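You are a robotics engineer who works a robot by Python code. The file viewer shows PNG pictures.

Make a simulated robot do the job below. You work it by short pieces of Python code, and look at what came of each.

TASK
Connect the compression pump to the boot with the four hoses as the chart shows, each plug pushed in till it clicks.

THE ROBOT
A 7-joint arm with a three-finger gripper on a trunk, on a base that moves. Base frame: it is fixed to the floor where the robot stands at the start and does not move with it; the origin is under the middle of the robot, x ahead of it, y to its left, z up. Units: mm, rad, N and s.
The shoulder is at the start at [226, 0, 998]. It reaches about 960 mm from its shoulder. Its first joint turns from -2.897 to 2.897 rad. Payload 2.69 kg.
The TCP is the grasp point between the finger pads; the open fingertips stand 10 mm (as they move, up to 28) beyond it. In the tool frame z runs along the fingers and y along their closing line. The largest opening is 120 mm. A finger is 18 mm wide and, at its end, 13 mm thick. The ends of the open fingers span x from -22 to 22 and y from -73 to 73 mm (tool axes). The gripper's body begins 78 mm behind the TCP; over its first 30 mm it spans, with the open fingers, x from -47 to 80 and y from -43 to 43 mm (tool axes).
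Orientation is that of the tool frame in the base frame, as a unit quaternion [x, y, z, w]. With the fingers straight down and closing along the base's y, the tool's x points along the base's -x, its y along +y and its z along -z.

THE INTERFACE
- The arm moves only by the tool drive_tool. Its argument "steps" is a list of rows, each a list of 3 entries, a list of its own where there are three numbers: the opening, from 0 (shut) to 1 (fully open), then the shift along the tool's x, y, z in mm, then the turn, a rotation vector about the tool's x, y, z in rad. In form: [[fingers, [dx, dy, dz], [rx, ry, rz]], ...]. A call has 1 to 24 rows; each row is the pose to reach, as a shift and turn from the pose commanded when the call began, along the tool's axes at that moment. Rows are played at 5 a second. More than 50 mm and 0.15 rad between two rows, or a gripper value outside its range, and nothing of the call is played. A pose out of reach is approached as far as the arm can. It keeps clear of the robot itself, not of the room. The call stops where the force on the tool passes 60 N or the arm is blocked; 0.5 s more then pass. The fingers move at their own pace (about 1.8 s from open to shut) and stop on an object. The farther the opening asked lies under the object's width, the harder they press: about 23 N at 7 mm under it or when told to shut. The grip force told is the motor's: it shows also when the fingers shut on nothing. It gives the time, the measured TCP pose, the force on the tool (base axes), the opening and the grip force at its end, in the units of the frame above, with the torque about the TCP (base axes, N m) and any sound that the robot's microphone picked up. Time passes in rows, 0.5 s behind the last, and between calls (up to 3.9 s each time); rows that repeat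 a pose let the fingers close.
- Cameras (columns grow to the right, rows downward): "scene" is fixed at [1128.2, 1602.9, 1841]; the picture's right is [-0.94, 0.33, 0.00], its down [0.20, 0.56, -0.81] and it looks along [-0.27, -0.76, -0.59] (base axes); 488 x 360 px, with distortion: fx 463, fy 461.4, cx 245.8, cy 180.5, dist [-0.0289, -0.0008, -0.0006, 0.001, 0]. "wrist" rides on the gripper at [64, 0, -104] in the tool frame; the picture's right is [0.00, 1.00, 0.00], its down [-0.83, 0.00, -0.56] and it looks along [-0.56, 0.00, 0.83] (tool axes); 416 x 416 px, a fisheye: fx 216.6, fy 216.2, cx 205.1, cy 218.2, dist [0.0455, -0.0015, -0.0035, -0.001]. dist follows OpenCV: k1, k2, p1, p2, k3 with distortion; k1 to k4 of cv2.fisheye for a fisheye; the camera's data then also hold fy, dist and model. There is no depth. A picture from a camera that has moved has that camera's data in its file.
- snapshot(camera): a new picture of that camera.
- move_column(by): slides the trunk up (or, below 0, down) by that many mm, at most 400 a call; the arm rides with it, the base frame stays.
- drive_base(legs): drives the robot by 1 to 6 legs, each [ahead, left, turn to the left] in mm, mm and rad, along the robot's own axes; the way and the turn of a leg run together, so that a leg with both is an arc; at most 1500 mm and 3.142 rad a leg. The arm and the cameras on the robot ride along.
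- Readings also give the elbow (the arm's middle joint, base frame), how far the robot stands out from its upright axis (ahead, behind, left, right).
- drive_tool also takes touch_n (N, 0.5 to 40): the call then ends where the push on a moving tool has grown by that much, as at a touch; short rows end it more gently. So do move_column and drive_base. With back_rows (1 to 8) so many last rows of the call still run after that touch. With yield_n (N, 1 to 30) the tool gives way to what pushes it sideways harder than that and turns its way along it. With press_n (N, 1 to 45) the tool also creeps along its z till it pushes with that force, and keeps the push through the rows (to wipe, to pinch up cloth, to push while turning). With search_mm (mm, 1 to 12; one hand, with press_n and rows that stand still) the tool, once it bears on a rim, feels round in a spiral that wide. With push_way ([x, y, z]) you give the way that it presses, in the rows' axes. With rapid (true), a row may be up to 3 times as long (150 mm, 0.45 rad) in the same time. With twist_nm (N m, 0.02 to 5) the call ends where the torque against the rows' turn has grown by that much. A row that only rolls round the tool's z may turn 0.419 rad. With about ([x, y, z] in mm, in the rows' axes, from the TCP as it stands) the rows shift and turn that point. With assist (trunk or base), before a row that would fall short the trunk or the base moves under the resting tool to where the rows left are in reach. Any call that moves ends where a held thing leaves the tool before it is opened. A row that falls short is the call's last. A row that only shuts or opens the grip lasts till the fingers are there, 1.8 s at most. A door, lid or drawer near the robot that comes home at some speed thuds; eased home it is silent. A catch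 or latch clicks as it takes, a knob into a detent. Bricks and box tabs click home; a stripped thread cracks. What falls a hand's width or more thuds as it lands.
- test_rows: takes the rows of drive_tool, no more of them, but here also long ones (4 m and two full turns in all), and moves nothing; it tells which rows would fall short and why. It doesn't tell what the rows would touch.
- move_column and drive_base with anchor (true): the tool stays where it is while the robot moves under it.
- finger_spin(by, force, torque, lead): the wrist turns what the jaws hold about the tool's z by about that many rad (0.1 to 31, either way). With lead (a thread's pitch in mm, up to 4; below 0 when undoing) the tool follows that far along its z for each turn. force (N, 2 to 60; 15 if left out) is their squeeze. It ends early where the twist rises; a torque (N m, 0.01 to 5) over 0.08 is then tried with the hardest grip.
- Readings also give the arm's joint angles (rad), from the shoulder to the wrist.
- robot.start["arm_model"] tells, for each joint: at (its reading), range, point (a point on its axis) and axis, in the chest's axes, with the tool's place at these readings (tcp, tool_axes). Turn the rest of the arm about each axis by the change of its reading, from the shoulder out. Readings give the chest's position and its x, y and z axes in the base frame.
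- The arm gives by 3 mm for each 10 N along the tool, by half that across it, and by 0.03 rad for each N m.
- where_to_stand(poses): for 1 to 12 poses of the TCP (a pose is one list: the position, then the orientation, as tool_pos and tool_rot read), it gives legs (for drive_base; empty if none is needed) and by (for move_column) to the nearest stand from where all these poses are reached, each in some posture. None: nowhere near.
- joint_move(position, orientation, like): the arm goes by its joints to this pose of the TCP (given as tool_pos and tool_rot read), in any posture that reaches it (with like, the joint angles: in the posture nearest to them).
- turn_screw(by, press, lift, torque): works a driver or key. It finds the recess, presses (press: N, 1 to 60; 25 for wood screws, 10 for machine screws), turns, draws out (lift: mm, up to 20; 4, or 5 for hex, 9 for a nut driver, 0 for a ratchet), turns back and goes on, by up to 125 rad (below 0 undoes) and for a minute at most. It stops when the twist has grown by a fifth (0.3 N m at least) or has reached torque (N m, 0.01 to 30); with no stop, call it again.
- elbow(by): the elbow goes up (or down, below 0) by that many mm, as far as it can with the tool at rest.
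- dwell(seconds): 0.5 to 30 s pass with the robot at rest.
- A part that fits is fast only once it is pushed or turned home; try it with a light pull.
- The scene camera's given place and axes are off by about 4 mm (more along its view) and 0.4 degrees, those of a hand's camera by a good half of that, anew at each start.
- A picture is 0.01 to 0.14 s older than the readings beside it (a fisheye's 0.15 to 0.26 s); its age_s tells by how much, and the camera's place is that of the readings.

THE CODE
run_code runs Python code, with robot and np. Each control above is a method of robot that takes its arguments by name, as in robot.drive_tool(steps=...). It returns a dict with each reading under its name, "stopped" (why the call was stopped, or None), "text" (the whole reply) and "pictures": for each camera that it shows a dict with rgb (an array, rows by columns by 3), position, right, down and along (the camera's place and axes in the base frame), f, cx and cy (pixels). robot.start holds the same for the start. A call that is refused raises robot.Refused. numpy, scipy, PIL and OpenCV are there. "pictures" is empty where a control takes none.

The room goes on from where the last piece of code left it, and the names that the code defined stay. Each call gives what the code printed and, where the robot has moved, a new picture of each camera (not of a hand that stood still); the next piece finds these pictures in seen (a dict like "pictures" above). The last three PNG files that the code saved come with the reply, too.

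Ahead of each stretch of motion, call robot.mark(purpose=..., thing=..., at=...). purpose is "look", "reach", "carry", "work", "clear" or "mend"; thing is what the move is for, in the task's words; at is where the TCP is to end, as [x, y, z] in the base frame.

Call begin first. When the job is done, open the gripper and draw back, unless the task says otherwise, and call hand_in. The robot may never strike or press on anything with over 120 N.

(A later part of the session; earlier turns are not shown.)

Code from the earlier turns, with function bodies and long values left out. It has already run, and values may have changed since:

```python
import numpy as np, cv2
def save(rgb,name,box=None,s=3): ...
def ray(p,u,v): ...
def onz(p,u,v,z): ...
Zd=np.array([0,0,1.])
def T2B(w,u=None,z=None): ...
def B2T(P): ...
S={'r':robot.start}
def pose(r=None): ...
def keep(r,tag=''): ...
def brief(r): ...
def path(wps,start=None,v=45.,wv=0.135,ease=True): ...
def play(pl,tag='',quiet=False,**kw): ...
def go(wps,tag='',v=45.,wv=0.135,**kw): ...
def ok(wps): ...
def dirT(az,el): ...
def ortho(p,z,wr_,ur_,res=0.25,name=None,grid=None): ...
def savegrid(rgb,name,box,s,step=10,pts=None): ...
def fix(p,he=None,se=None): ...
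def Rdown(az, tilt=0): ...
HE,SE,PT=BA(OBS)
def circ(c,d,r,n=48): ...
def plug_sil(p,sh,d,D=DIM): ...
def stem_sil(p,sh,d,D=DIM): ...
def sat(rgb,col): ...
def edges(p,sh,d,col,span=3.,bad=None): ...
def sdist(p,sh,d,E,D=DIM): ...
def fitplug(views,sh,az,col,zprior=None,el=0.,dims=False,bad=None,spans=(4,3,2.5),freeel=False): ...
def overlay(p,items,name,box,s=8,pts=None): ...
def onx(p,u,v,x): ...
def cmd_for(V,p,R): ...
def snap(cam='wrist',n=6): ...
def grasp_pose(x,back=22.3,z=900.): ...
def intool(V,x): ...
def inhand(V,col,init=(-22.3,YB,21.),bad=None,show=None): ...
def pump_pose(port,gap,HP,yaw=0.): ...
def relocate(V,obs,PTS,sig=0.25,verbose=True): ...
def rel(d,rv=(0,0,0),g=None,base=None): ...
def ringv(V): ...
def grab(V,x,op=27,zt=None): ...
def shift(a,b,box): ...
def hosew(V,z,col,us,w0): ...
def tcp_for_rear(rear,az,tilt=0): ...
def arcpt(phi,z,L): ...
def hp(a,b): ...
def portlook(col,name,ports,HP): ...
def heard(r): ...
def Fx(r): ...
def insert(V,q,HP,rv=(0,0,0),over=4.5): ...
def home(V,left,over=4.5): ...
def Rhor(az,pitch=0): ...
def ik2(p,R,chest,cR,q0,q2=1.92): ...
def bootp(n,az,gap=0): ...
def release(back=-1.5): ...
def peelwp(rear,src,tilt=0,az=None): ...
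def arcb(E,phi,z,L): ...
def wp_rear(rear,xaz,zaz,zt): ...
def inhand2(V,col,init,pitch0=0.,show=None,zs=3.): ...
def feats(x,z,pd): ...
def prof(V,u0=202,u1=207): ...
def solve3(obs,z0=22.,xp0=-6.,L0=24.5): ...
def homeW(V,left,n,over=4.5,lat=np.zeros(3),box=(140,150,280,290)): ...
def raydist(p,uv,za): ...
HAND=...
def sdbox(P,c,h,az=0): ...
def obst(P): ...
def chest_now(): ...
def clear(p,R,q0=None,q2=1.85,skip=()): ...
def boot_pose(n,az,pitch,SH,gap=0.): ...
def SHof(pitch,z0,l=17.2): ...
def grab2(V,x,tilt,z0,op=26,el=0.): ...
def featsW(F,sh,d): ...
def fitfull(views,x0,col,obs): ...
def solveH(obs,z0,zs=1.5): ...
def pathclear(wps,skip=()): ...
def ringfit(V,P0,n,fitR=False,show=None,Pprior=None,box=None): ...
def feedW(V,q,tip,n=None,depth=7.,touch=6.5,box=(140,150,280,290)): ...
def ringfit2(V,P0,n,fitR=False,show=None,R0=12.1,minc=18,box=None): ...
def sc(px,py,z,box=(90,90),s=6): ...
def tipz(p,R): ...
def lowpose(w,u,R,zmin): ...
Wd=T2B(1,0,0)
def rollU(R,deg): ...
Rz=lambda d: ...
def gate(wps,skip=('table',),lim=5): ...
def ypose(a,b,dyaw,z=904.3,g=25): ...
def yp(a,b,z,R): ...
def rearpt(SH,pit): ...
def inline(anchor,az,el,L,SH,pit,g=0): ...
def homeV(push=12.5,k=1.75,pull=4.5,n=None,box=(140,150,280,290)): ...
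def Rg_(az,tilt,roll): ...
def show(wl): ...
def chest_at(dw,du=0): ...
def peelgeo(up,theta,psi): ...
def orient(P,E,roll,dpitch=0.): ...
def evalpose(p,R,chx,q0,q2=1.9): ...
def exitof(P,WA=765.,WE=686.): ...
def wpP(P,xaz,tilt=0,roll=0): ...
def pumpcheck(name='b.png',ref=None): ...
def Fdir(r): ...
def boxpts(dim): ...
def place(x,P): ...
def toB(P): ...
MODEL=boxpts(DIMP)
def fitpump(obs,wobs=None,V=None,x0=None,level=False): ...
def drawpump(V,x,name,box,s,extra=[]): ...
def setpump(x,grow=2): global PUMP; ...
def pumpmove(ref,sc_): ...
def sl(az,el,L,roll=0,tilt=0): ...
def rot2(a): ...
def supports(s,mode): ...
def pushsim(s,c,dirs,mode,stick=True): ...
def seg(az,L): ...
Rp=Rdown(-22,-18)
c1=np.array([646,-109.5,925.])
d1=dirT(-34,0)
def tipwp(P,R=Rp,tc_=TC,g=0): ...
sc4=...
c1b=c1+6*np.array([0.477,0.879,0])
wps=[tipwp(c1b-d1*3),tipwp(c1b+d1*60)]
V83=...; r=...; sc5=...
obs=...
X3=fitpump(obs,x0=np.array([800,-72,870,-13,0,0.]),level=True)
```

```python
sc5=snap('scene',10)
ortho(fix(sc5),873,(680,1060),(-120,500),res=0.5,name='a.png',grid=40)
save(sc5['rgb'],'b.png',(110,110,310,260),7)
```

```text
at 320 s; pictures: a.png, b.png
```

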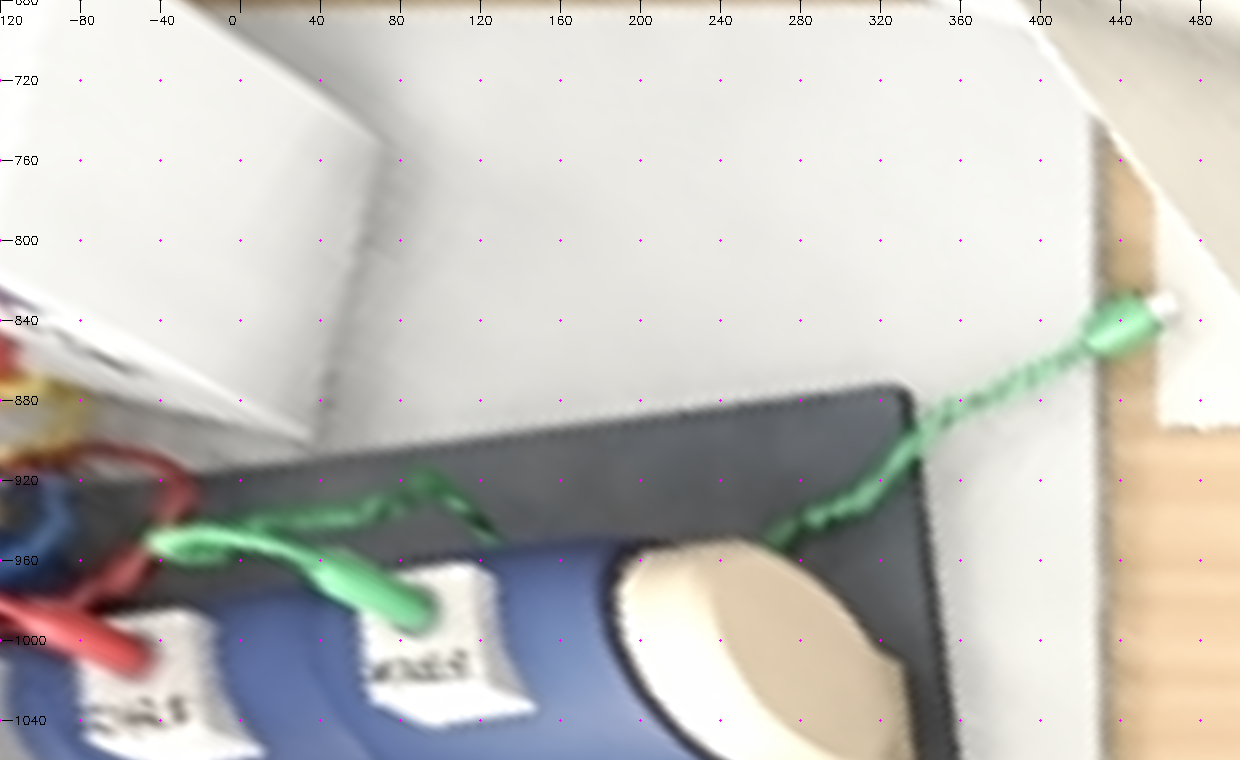

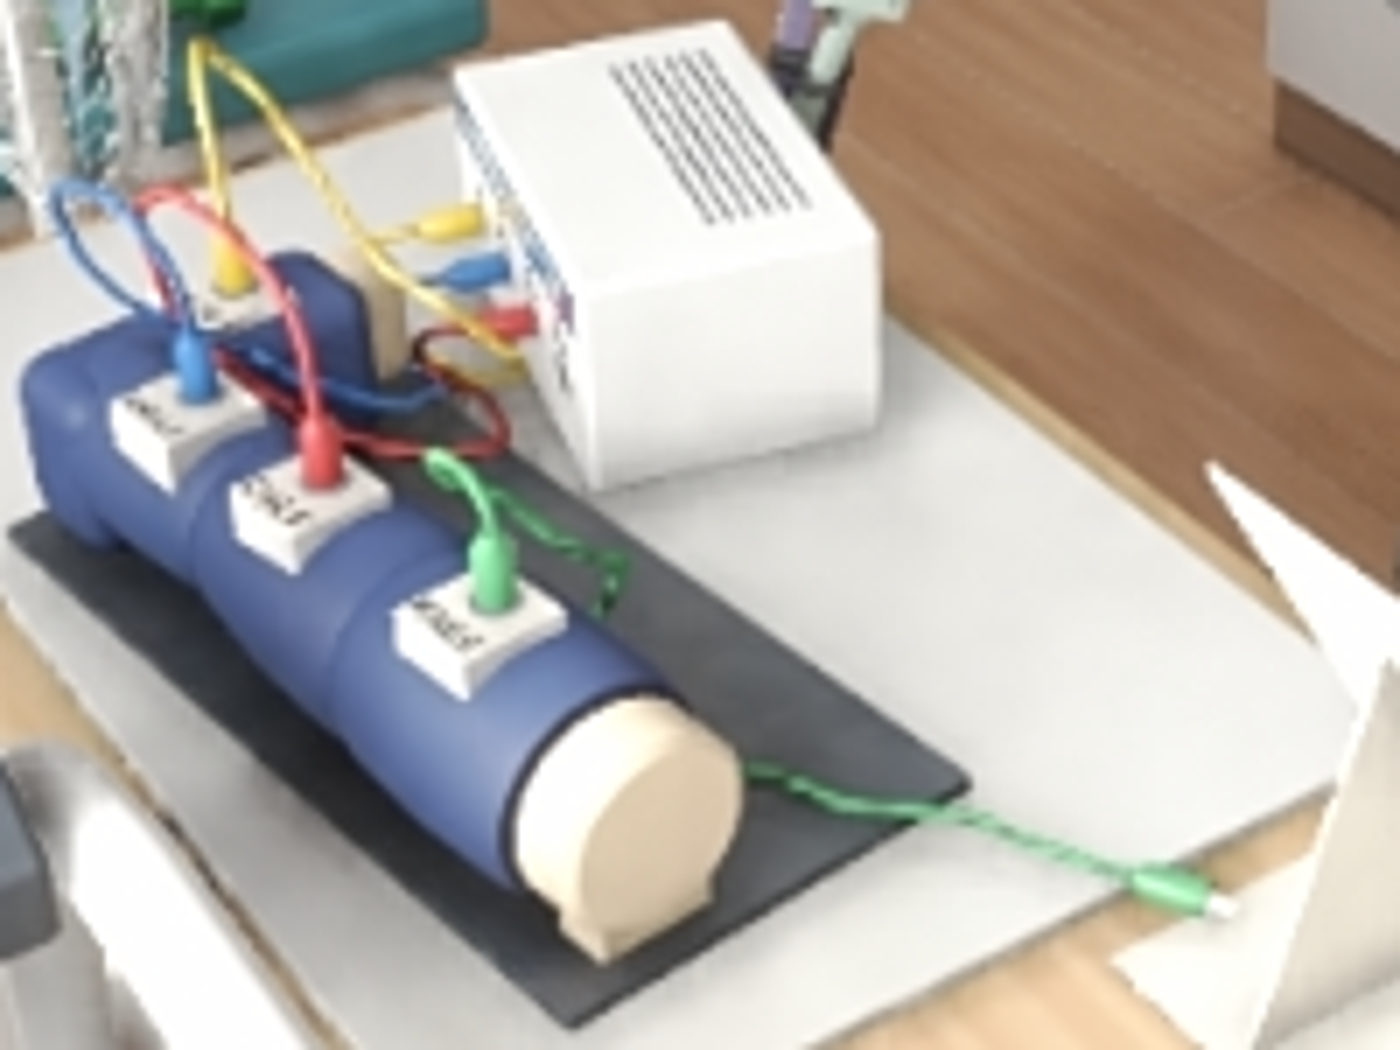

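```python
print(HAND.min(0),HAND.max(0),len(HAND))
ch0,cRn=chest_now(); qn=r['joint angles']
for X,name in ((X3,'now'),(np.array([770,-58,870,0,0,0.]),'straight')):
    setpump(X)
    P4=place(X,(79.4,85,50)); az=X[3]
    for tilt in (0,8):
        R=Rdown(az,tilt)
        for gap in (25,0):
            sh=T2B(P4)+T2B(dirT(az,0))*gap
            p=sh-R@SHof(tilt,22.5)
            print(name,tilt,gap,B2T(p).round(),clear(p,R))
setpump(X3)
for fw in (0,60,100):
  for az,tilt in ((-60,0),(-60,5),(-60,10)):
    R=Rdown(az,tilt); p=T2B(np.array([876,385,872.]))-R@np.array([5,0,29.])
    print(fw,az,tilt,B2T(p).round(),evalpose(p,R,ch0+Wd*fw,[-0.1,1.7,1.3,1.0,1.4,1.4,0]))
```

```text
[ -47.  -43. -200.] [ 85.  43. -25.] 1636
now 0 25 [936. -17. 943.] [('foot', 14), ('FOOT plug', 19), ('pump', 21)]
now 0 0 [911. -11. 943.] [('pump', -4), ('foot', 23), ('FOOT plug', 39)]
now 8 25 [939. -18. 941.] [('foot', 7), ('FOOT plug', 14), ('FOOT', 22)]
now 8 0 [914. -12. 941.] [('pump', 3), ('foot', 21), ('FOOT', 23)]
straight 0 25 [898.  28. 942.] [('pump', 21), ('foot', 62), ('FOOT', 81)]
straight 0 0 [873.  28. 942.] [('pump', -4), ('foot', 73), ('FOOT', 92)]
straight 8 25 [901.  28. 941.] [('pump', 28), ('foot', 54), ('leg', 68)]
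straight 8 0 [876.  28. 941.] [('pump', 3), ('foot', 65), ('FOOT', 81)]
0 -60 0 [874. 389. 901.] (array([-0.678,  1.9  ,  2.475,  0.476,  0.626,  1.517,  1.44 ]), np.float64(0.0005164715432990092), np.float64(0.0910297472122017), ('chart/arm', 27), 27)
0 -60 5 [875. 387. 901.] (array([-0.643,  1.9  ,  2.485,  0.474,  0.703,  1.53 ,  1.406]), np.float64(0.0005156246386807114), np.float64(0.08034149856048245), ('chart/arm', 48), 48)
0 -60 10 [876. 385. 901.] (array([-0.595,  1.9  ,  2.549,  0.463,  0.73 ,  1.541,  1.384]), np.float64(0.0006252665942285203), np.float64(0.01638606353412797), ('leg', 50), 69)
60 -60 0 [874. 389. 901.] (array([-1.057,  1.9  ,  1.872,  0.998,  1.132,  1.51 ,  1.173]), np.float64(2.6550655934574578e-05), np.float64(0.2642224073194246), ('chart/arm', 27), 27)
60 -60 5 [875. 387. 901.] (array([-1.026,  1.9  ,  1.871,  1.005,  1.213,  1.545,  1.131]), np.float64(2.3841884829001695e-05), np.float64(0.2642204746402488), ('chart/arm', 48), 44)
60 -60 10 [876. 385. 901.] (array([-0.991,  1.9  ,  1.878,  1.008,  1.285,  1.581,  1.095]), np.float64(2.181872731925923e-05), np.float64(0.26421889248167907), ('leg', 50), 62)
100 -60 0 [874. 389. 901.] (array([-1.208,  1.9  ,  1.776,  1.205,  1.19 ,  1.506,  1.1  ]), np.float64(2.108299429257961e-05), np.float64(0.2642183209841926), ('chart/arm', 27), 24)
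100 -60 5 [875. 387. 901.] (array([-1.176,  1.9  ,  1.774,  1.215,  1.268,  1.548,  1.055]), np.float64(1.898057905722386e-05), np.float64(0.2642166765350271), ('chart/arm', 48), 41)
100 -60 10 [876. 385. 901.] (array([-1.142,  1.9  ,  1.779,  1.221,  1.339,  1.59 ,  1.015]), np.float64(1.7257634636308364e-05), np.float64(0.2642152524364918), ('leg', 50), 60)
at 320 s; pictures: none, as the robot has not moved
```

```python
for mode in ('feet','uniform','flat',0,1):
    try:
        print(mode, pushsim((763,-58,-28.5),(-79,-95),seg(-34,57),mode))
    except Exception as e: print(mode,e)
```

```text
feet (array([792.185, -58.949, -12.253]), array([-79., -95.]), array([ 694.823, -135.019]))
uniform (array([792.185, -58.949, -12.253]), array([-79., -95.]), array([ 694.823, -135.019]))
flat (array([792.185, -58.949, -12.253]), array([-79., -95.]), array([ 694.823, -135.019]))
0 (array([792.185, -58.949, -12.253]), array([-79., -95.]), array([ 694.823, -135.019]))
1 (array([792.185, -58.949, -12.253]), array([-79., -95.]), array([ 694.823, -135.019]))
at 320 s; pictures: none, as the robot has not moved
```

```python
for az in (140,150,160,170):
    for L in (44,54):
        for mode in ('uniform','corner'):
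            s,c,cw=pushsim((792.5,-68,-13.3),(79,104),seg(az,L),mode); print(az,L,mode,s.round(1))
setpump(X3)
c2=place(X3,(80.5,103,36)); print('c2',c2)
R2=Rdown(-8,10); TC2=np.array([-22,6,30.])
d2=dirT(152,0)
pb,Rb=S['cmd']
w0=(pb-T2B(d1)*22+Zd*6,Rb,0)
w1=(T2B(np.array([655,-90,1010.])),Rp,0)
w2=(T2B(np.array([690,-50,1052.])),Rdown(-18,-10),0)
w3=(T2B(np.array([850,25,1052.])),Rdown(-10,5),0)
w4=tipwp(c2+np.array([38,0,105]),R2,TC2)
w5=tipwp(c2-d2*24+np.array([0,0,20]),R2,TC2)
wps=[w0,w1,w2,w3,w4,w5]
for w in wps: print(B2T(w[0]).round(),clear(w[0],w[1]))
print(clear(*tipwp(c2,R2,TC2)[:2]))
pl=path(wps); print(len(pl),[clear(p,R)[0] for p,R,g in pl])
ok(wps)
```

```text
140 44 uniform [779.6 -60.1  -0.5]
140 44 corner [773.1 -54.6  -4.2]
140 54 uniform [777.3 -57.7   2.5]
140 54 corner [769.1 -51.3  -2.1]
150 44 uniform [774.9 -66.1  -0.7]
150 44 corner [768.6 -60.9  -4.3]
150 54 uniform [771.5 -65.1   2.2]
150 54 corner [763.6 -59.   -2.1]
160 44 uniform [771.1 -72.7  -1. ]
160 44 corner [765.6 -68.   -4.1]
160 54 uniform [767.  -73.2   1.9]
160 54 corner [759.9 -67.7  -2. ]
170 44 uniform [768.  -79.2  -1.6]
170 44 corner [764.2 -75.9  -3.8]
170 54 uniform [763.2 -81.3   1.2]
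170 54 corner [758.2 -77.4  -1.6]
c2 [893.951  10.773 905.999]
[ 655. -109.  953.] [('pump', 21), ('table', 100), ('pump/arm', 163)]
[ 655.  -90. 1010.] [('pump', 52), ('table', 157), ('pump/arm', 215)]
[ 690.  -50. 1052.] [('pump', 84), ('table', 203), ('pump/arm', 244)]
[ 850.   25. 1052.] [('pump', 79), ('FOOT plug', 137), ('foot', 138)]
[ 959.   13. 1037.] [('FOOT plug', 63), ('ANKLE plug', 63), ('pump', 81)]
[943.   2. 952.] [('foot', 14), ('pump', 26), ('ANKLE plug', 33)]
[('pump', 3), ('foot', 28), ('FOOT', 40)]
14 [('pump', 12), ('pump', 27), ('pump', 56), ('pump', 76), ('pump', 81), ('pump', 80), ('pump', 81), ('pump', 80), ('pump', 76), ('pump', 74), ('ANKLE plug', 67), ('ANKLE plug', 37), ('foot', 17), ('foot', 14)]
test: would fall short: row 5, 6 (row 5: joint 6 at its end (1 is at the shoulder); short by 48.0 mm and 0.052 rad; no clear posture reaches the last pose from here; it does with the base 100.0 mm ahead and 0.0 to the left; it does with the tool turned by [0.419, -0.314, -0.07] rad about the base axes; with assist the robot looks for a place from which the rows are in reach)
at 320 s; pictures: scene, wrist
```

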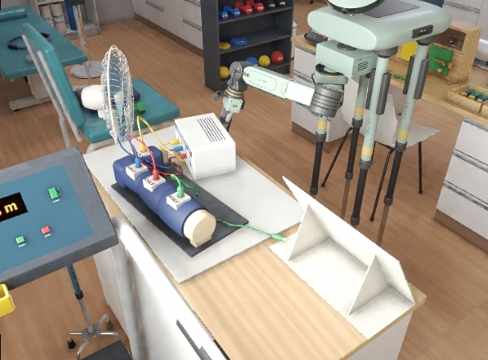

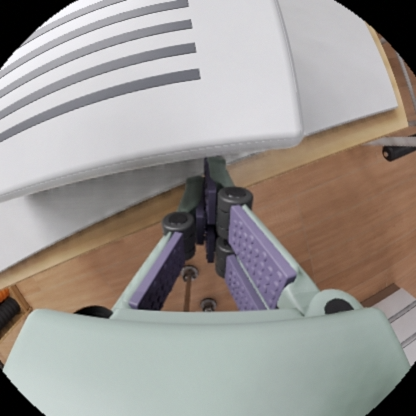

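```python
print({k:B2T(v).round() for k,v in PT.items()})
Fs=fix(sc5)
def onw(p,u,v,w):
    o,d=ray(p,u,v); o=B2T(o); d=B2T(d); return o+d*(w-o[0])/d[0]
def px(x,y): return (110+(x+0.5)/7-0.5,110+(y+0.5)/7-0.5)
for name,pts in (('red',[(318,410),(295,320),(240,235),(170,190),(140,215)]),('yel',[(225,230),(205,50),(290,130),(380,265),(490,345)]),('grn',[(492,530),(470,485),(435,455)]),('blu',[(190,325),(130,215),(70,185)])):
    for w in (960,1000,1040):
        print(name,w,[onw(Fs,*px(*q),w).round().tolist() for q in pts])
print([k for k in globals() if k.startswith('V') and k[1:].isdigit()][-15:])
```

```text
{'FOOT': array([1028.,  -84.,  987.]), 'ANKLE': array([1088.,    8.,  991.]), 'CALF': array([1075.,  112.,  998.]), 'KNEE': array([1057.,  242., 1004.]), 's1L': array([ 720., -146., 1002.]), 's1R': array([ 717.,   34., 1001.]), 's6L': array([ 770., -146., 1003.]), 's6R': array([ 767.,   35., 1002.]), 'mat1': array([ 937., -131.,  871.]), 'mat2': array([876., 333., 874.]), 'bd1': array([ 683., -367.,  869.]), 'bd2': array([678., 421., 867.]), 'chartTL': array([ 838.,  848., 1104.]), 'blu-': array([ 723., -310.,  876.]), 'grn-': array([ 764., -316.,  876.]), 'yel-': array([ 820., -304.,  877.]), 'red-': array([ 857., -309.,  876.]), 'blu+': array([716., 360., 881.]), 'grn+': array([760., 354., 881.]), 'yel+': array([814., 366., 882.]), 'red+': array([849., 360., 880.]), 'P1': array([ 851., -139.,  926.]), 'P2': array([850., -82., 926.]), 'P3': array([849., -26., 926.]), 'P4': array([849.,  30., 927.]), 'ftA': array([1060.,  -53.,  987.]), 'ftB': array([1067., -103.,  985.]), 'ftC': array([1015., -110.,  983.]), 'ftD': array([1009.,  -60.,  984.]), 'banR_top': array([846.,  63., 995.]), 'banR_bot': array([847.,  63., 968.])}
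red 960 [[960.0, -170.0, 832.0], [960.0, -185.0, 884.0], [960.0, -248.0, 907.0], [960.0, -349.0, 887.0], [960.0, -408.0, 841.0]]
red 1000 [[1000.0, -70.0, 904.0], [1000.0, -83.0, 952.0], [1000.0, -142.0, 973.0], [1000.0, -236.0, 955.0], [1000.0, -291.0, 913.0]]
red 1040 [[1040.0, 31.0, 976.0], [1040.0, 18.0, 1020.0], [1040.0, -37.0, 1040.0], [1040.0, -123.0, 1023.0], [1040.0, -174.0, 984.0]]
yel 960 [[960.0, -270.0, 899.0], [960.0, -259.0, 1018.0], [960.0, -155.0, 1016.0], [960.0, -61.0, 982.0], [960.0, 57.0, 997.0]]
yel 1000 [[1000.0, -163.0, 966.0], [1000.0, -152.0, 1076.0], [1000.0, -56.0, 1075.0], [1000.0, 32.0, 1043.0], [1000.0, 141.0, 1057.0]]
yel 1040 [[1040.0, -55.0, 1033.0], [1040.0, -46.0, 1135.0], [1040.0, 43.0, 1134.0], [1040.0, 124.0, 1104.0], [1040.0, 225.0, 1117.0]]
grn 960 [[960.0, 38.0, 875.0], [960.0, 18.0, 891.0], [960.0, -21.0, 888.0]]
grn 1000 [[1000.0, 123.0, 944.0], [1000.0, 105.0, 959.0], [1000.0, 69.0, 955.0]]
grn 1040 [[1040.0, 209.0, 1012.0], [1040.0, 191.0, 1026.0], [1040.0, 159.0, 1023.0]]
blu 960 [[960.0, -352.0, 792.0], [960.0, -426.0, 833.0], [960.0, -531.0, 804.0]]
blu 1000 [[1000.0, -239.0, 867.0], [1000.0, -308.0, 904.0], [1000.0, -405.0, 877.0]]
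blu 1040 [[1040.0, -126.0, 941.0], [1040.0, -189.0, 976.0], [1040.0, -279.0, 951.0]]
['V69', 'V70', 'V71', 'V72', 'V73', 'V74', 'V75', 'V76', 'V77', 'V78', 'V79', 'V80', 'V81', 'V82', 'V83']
at 320 s; pictures: none, as the robot has not moved
```

```python
w2=(T2B(np.array([715,-15,1055.])),Rdown(-12,-3),0)
wps=[w0,(T2B(np.array([655,-85,1020.])),Rp,0),(T2B(np.array([675,-55,1050.])),Rdown(-18,-11),0),w2]
robot.mark(purpose='mend',thing='pump',at=tipwp(c2,R2,TC2)[0].round().tolist())
if gate(wps,lim=5):
    r=go(wps,'over',v=35)
    r=keep(robot.drive_base(legs=[[110,0,0]]),'base'); brief(r)
    S['cmd']=pose()
    V84=snap('wrist',4); save(V84['rgb'],'w.png',None,2)
    print(r['robot x, y, heading'],r['trunk travel left (down, up)'])
```

```text
path clearance [('pump', 13), ('pump/arm', 157), ('foot', 223)]
test: every row is in reach
stop: None | T [ 713.865  -16.183 1056.3  ] | F(T) [-0.22  -0.042 -0.1  ] | tq [-0.03, 0.02, -0.01] | gap 0.1 18.7 | q [-0.878, 1.943, 1.192, 1.77, 1.15, 1.806, -0.803] | elbow [ 503.721  268.803 1183.1  ]
   >> joints allow a turn about the tool's z of: [3.84, -2.269]
stop: None | T [ 823.535  -16.454 1056.9  ] | F(T) [ 0.096 -0.027  0.2  ] | tq [-0.02, -0.01, -0.02] | gap 0.1 18.8 | q [-0.88, 1.944, 1.192, 1.773, 1.152, 1.803, -0.812] | elbow [ 607.188  260.933 1180.2  ]
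[131.5, 69.9, 0.279] [-615.0, -2.0]
at 324 s; pictures: scene, wrist, w.png
```

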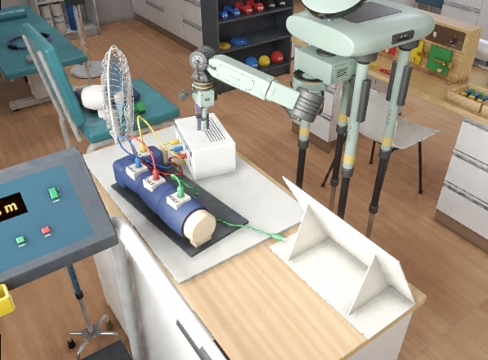

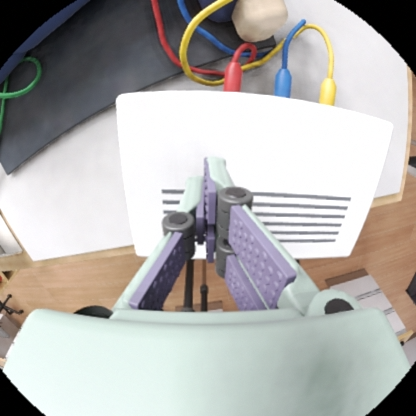

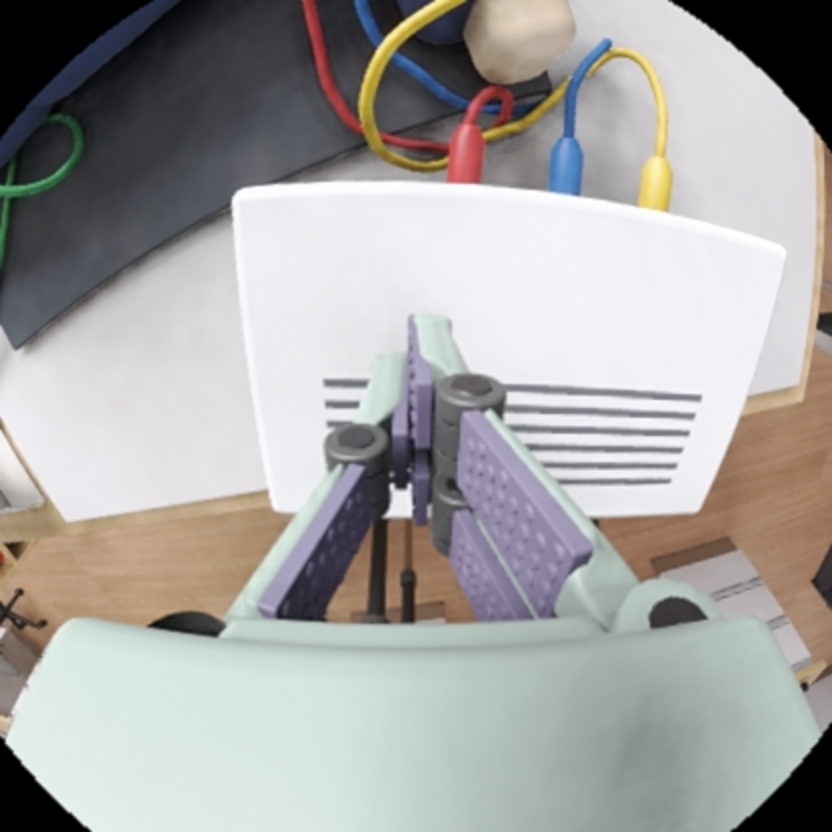

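```python
wobs={'tFR':(115.5,93.8),'tFL':(394,123),'tBL':(351,257),'tBR':(135.5,256.5)}
X4=fitpump(obs,wobs,V84,x0=X3,level=True)
X4w=fitpump({},wobs,V84,x0=X3,level=True)
drawpump(V84,X4,'w.png',(0,0,416,416),2)
F=fix(V84)
for z in (880,900,930,960,990):
    print(z,[B2T(onz(F,*q,z)).round().tolist() for q in [(182,50),(190,25),(225,3),(200,80)]])
for q in [(490,345),(440,305),(380,265),(520,365)]:
    print([B2T(onz(Fs,*px(*q),z)).round().tolist() for z in (880,900,930,960,990)])
```

```text
pump [792.6, -68.8, 870.2, -13.6, -0.0, -0.0] res 2.4
   bFL [ 840.8 -207.7  870.2]
   bFR [898.9  32.8 870.2]
   bBR [744.5  70.1 870.2]
   bBL [ 686.4 -170.4  870.2]
   centre [792.6 -68.8 930. ]
pump [795.8, -66.6, 870.1, -13.4, 0.0, -0.0] res 1.3
   bFL [ 844.3 -205.4  870.1]
   bFR [901.8  35.3 870.1]
   bBR [747.3  72.2 870.1]
   bBL [ 689.8 -168.5  870.1]
   centre [795.8 -66.6 929.8]
880 [[948.0, -17.0, 880.0], [978.0, -33.0, 880.0], [999.0, -80.0, 880.0], [905.0, -30.0, 880.0]]
900 [[943.0, -18.0, 900.0], [971.0, -33.0, 900.0], [991.0, -76.0, 900.0], [903.0, -30.0, 900.0]]
930 [[936.0, -19.0, 930.0], [960.0, -32.0, 930.0], [978.0, -71.0, 930.0], [901.0, -30.0, 930.0]]
960 [[928.0, -20.0, 960.0], [950.0, -32.0, 960.0], [965.0, -66.0, 960.0], [898.0, -30.0, 960.0]]
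990 [[921.0, -22.0, 990.0], [939.0, -32.0, 990.0], [953.0, -61.0, 990.0], [895.0, -30.0, 990.0]]
[[882.0, -106.0, 880.0], [896.0, -78.0, 900.0], [916.0, -36.0, 930.0], [936.0, 6.0, 960.0], [956.0, 48.0, 990.0]]
[[885.0, -158.0, 880.0], [899.0, -129.0, 900.0], [919.0, -85.0, 930.0], [938.0, -42.0, 960.0], [958.0, 2.0, 990.0]]
[[893.0, -215.0, 880.0], [906.0, -185.0, 900.0], [926.0, -139.0, 930.0], [946.0, -94.0, 960.0], [965.0, -48.0, 990.0]]
[[879.0, -80.0, 880.0], [892.0, -52.0, 900.0], [912.0, -11.0, 930.0], [932.0, 30.0, 960.0], [952.0, 71.0, 990.0]]
at 324 s; pictures: w.png
```

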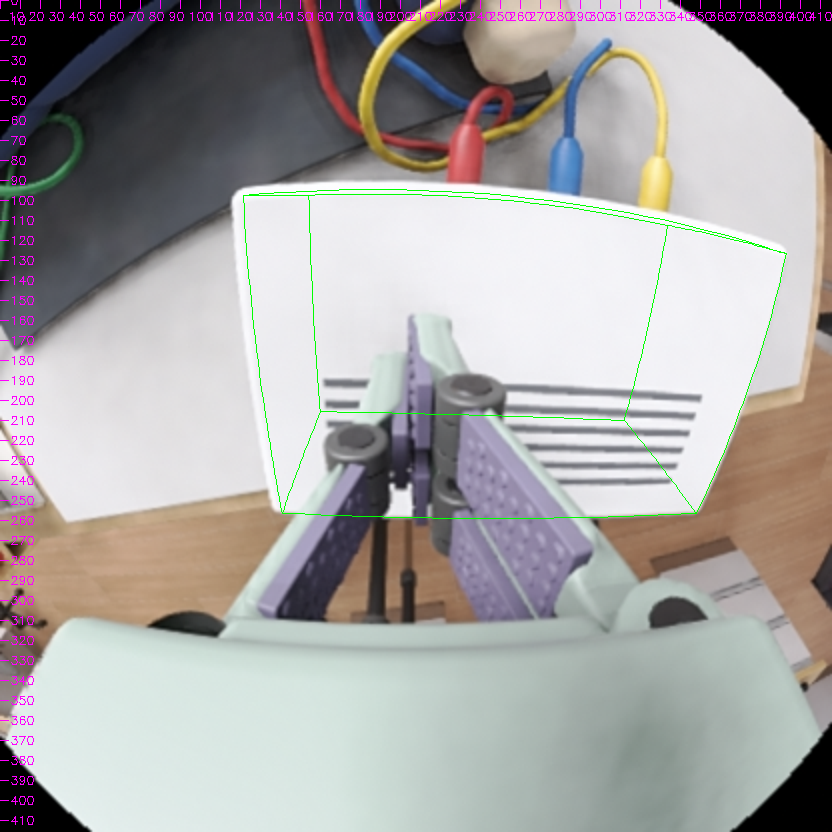

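```python
X4=np.array([795,-67,870,-13.4,0,0.]); setpump(X4)
c2=place(X4,(80,106,36)); print(c2)
R2=Rdown(12,10); TC2=np.array([-22,3,30.]); d2=dirT(150,0)
pre=c2+dirT(-13.4,0)*12
wps=[(T2B(np.array([900,30,1050.])),Rdown(5,6),0),tipwp(pre+np.array([10,10,90]),R2,TC2),tipwp(pre,R2,TC2)]
for w in wps+[tipwp(c2,R2,TC2)]: print(B2T(w[0]).round(),clear(w[0],w[1]))
if gate(wps+[],lim=5) and ok(wps+[tipwp(c2+d2*52,R2,TC2)]):
    pl=path(wps,v=35)
    r=play(pl,'pre2')
    V85=snap('wrist',4); save(V85['rgb'],'w.png',None,2); drawpump(V85,X4,'a.png',(80,60,330,310),4,extra=[np.array([c2,c2+[0,0,2]])])
```

```text
[897.387  17.574 906.   ]
[ 900.   30. 1050.] [('pump', 79), ('foot', 111), ('CALF plug', 114)]
[ 945.   33. 1022.] [('CALF plug', 57), ('pump', 58), ('ANKLE plug', 59)]
[935.  23. 932.] [('pump', 8), ('ANKLE', 34), ('leg', 34)]
[923.  26. 932.] [('pump', 0), ('leg', 42), ('ANKLE', 45)]
path clearance [('pump', 8), ('ANKLE', 34), ('leg', 34), ('ANKLE plug', 39)]
test: every row is in reach
test: every row is in reach
stop: None | T [935.881  22.114 934.6  ] | F(T) [0.699 0.634 0.1  ] | tq [0.03, -0.02, 0.0] | gap 0.1 18.9 | q [-0.663, 1.794, 1.52, 1.288, 1.232, 1.796, -0.873] | elbow [ 670.688  218.334 1119.4  ]
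   >> joints allow a turn about the tool's z of: [3.84, -2.269]
at 326 s; pictures: scene, wrist, w.png, a.png
```

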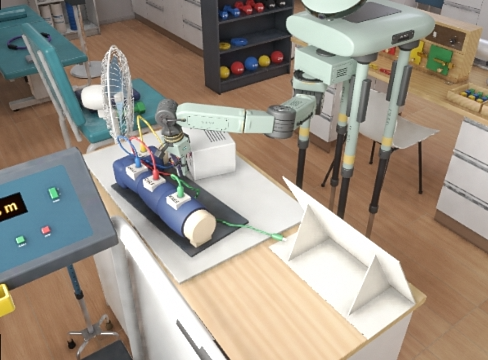

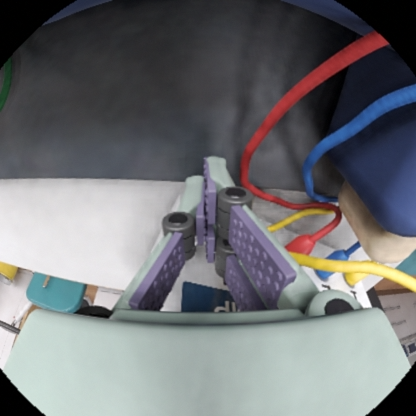

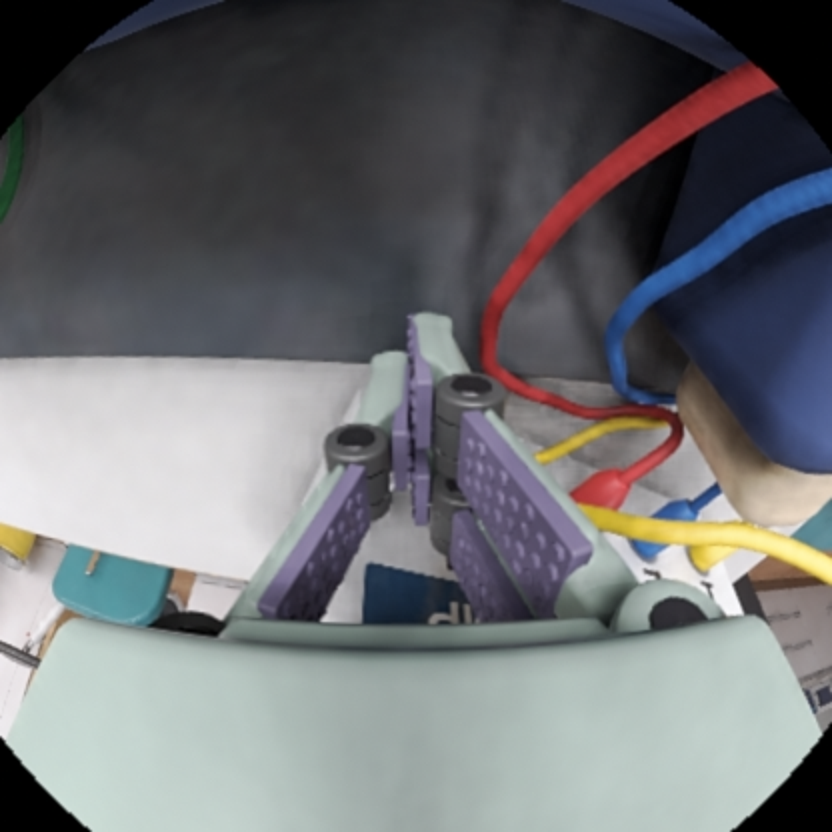

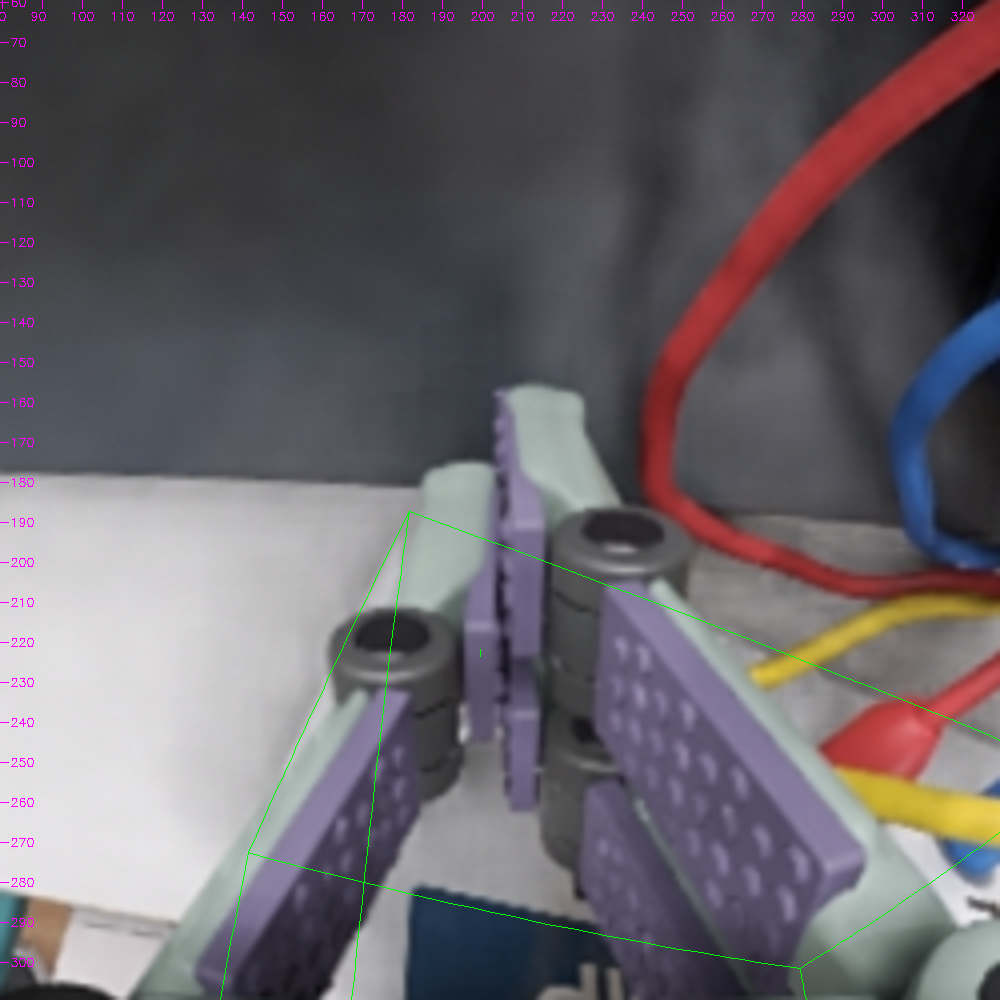

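```python
wps=[tipwp(c2+dirT(-13.4,0)*1,R2,TC2),tipwp(c2+d2*50,R2,TC2)]
r=go(wps,'push2',v=5.0,touch_n=22)
Fdir(r)
sc6=snap('scene',8); save(sc6['rgb'],'b.png',(130,70,320,260),6)
V86=snap('wrist',4); save(V86['rgb'],'w.png',None,2)
```

```text
stop: None | T [882.896  50.825 934.6  ] | F(T) [ 5.955 -2.828  1.5  ] | tq [-0.02, -0.12, 0.08] | gap 0.1 18.9 | q [-0.85, 1.801, 1.478, 1.546, 1.199, 1.766, -0.951] | elbow [ 628.029  270.313 1125.1  ]
   >> joints allow a turn about the tool's z of: [4.014, -2.094]
|F| 6.8 toward az -25 el 13
at 329 s; pictures: scene, wrist, b.png, w.png
```

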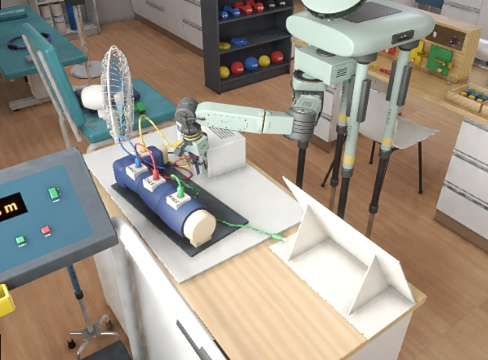

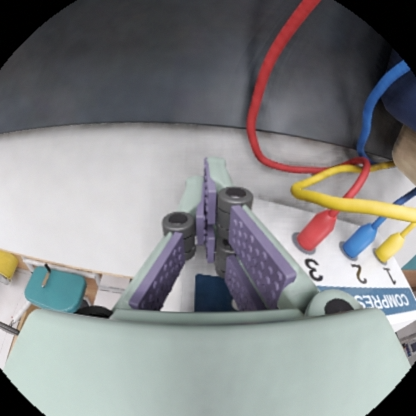

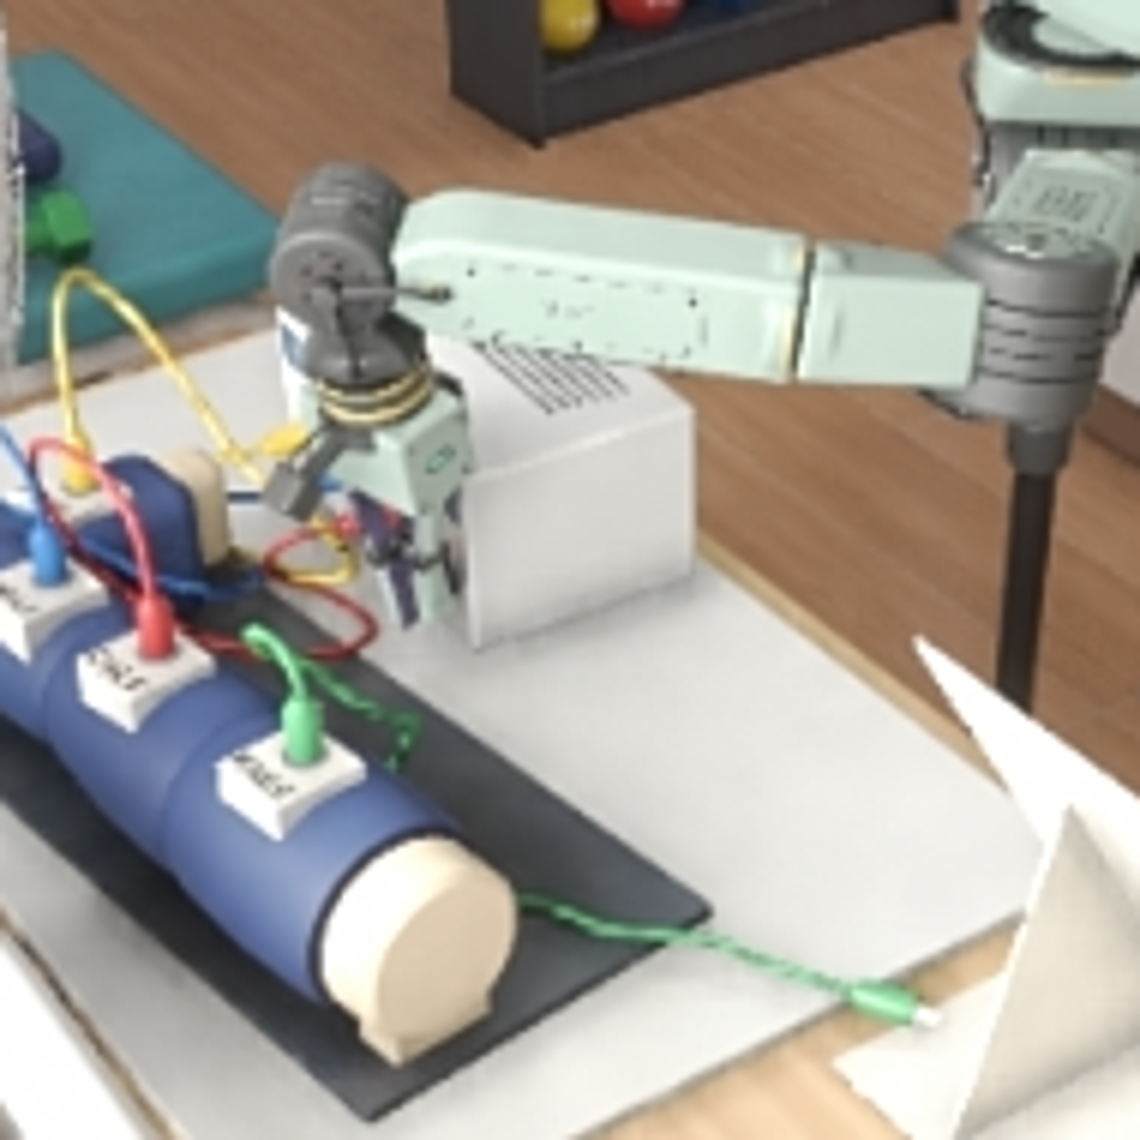

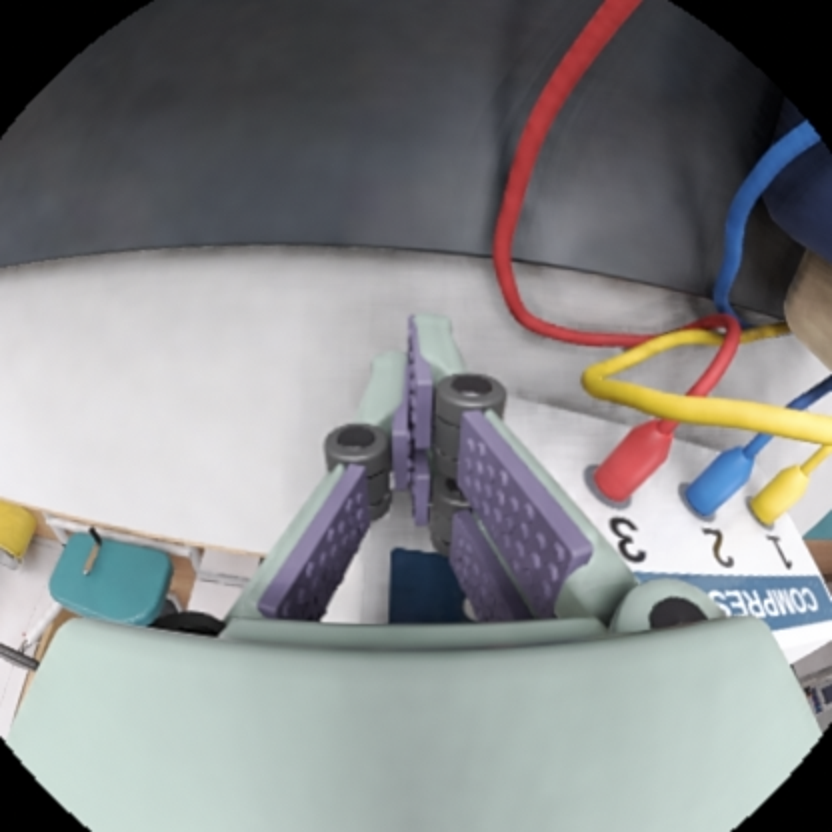

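```python
X5=np.array([770,-60,870,-1,0,0.]); setpump(X5)
pb,Rb=S['cmd']
g=26/120
Rh=Rdown(-62,4)
H0=np.array([870,393,873.])
ph=T2B(H0)-Rh@np.array([0,0,27.])
wps=[(pb+T2B(np.array([14,6,8.])),Rb,0),(T2B(np.array([893,110,965.])),Rdown(2,8),0.05),(T2B(np.array([880,310,975.])),Rdown(-48,5),g),(ph+Zd*48+T2B(np.array([3,-8,0.])),Rh,g)]
for w in wps+[(ph,Rh)]: print(B2T(w[0]).round(),clear(w[0],w[1]))
robot.mark(purpose='reach',thing='green hose',at=ph.round().tolist())
if gate(wps,lim=1) and ok(wps+[(ph,Rh,g)]):
    r=go(wps,'togreen',v=40)
    V87=snap('wrist',6); save(V87['rgb'],'w.png',None,2)
    ortho(fix(V87),873,(780,1000),(240,500),res=0.25,name='a.png',grid=20)
    sc6=snap('scene',8); save(sc6['rgb'],'b.png',(130,70,320,260),6)
```

```text
[894.  57. 940.] [('pump', 18), ('leg', 63), ('CALF', 71)]
[893. 110. 965.] [('pump', 20), ('CALF plug', 74), ('CALF', 75)]
[880. 310. 975.] [('leg', 76), ('KNEE', 91), ('KNEE plug', 92)]
[874. 383. 948.] [('chart', 39), ('chart/arm', 71), ('leg', 72)]
[871. 391. 900.] [('chart/arm', 38), ('chart', 42), ('table', 53)]
path clearance [('pump', 15), ('chart', 39), ('leg', 65), ('chart/arm', 71)]
test: every row is in reach
test: every row is in reach
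stop: None | T [873.399 383.064 951.1  ] | F(T) [ 0.096 -0.027  0.   ] | tq [0.0, -0.02, 0.02] | gap 25.2 0.0 | q [-1.213, 1.792, 1.47, 1.218, 1.457, 1.775, 1.059] | elbow [ 527.274  346.526 1119.9  ]
   >> joints allow a turn about the tool's z of: [1.92, -4.014]
at 333 s; pictures: scene, wrist, w.png, a.png, b.png
```

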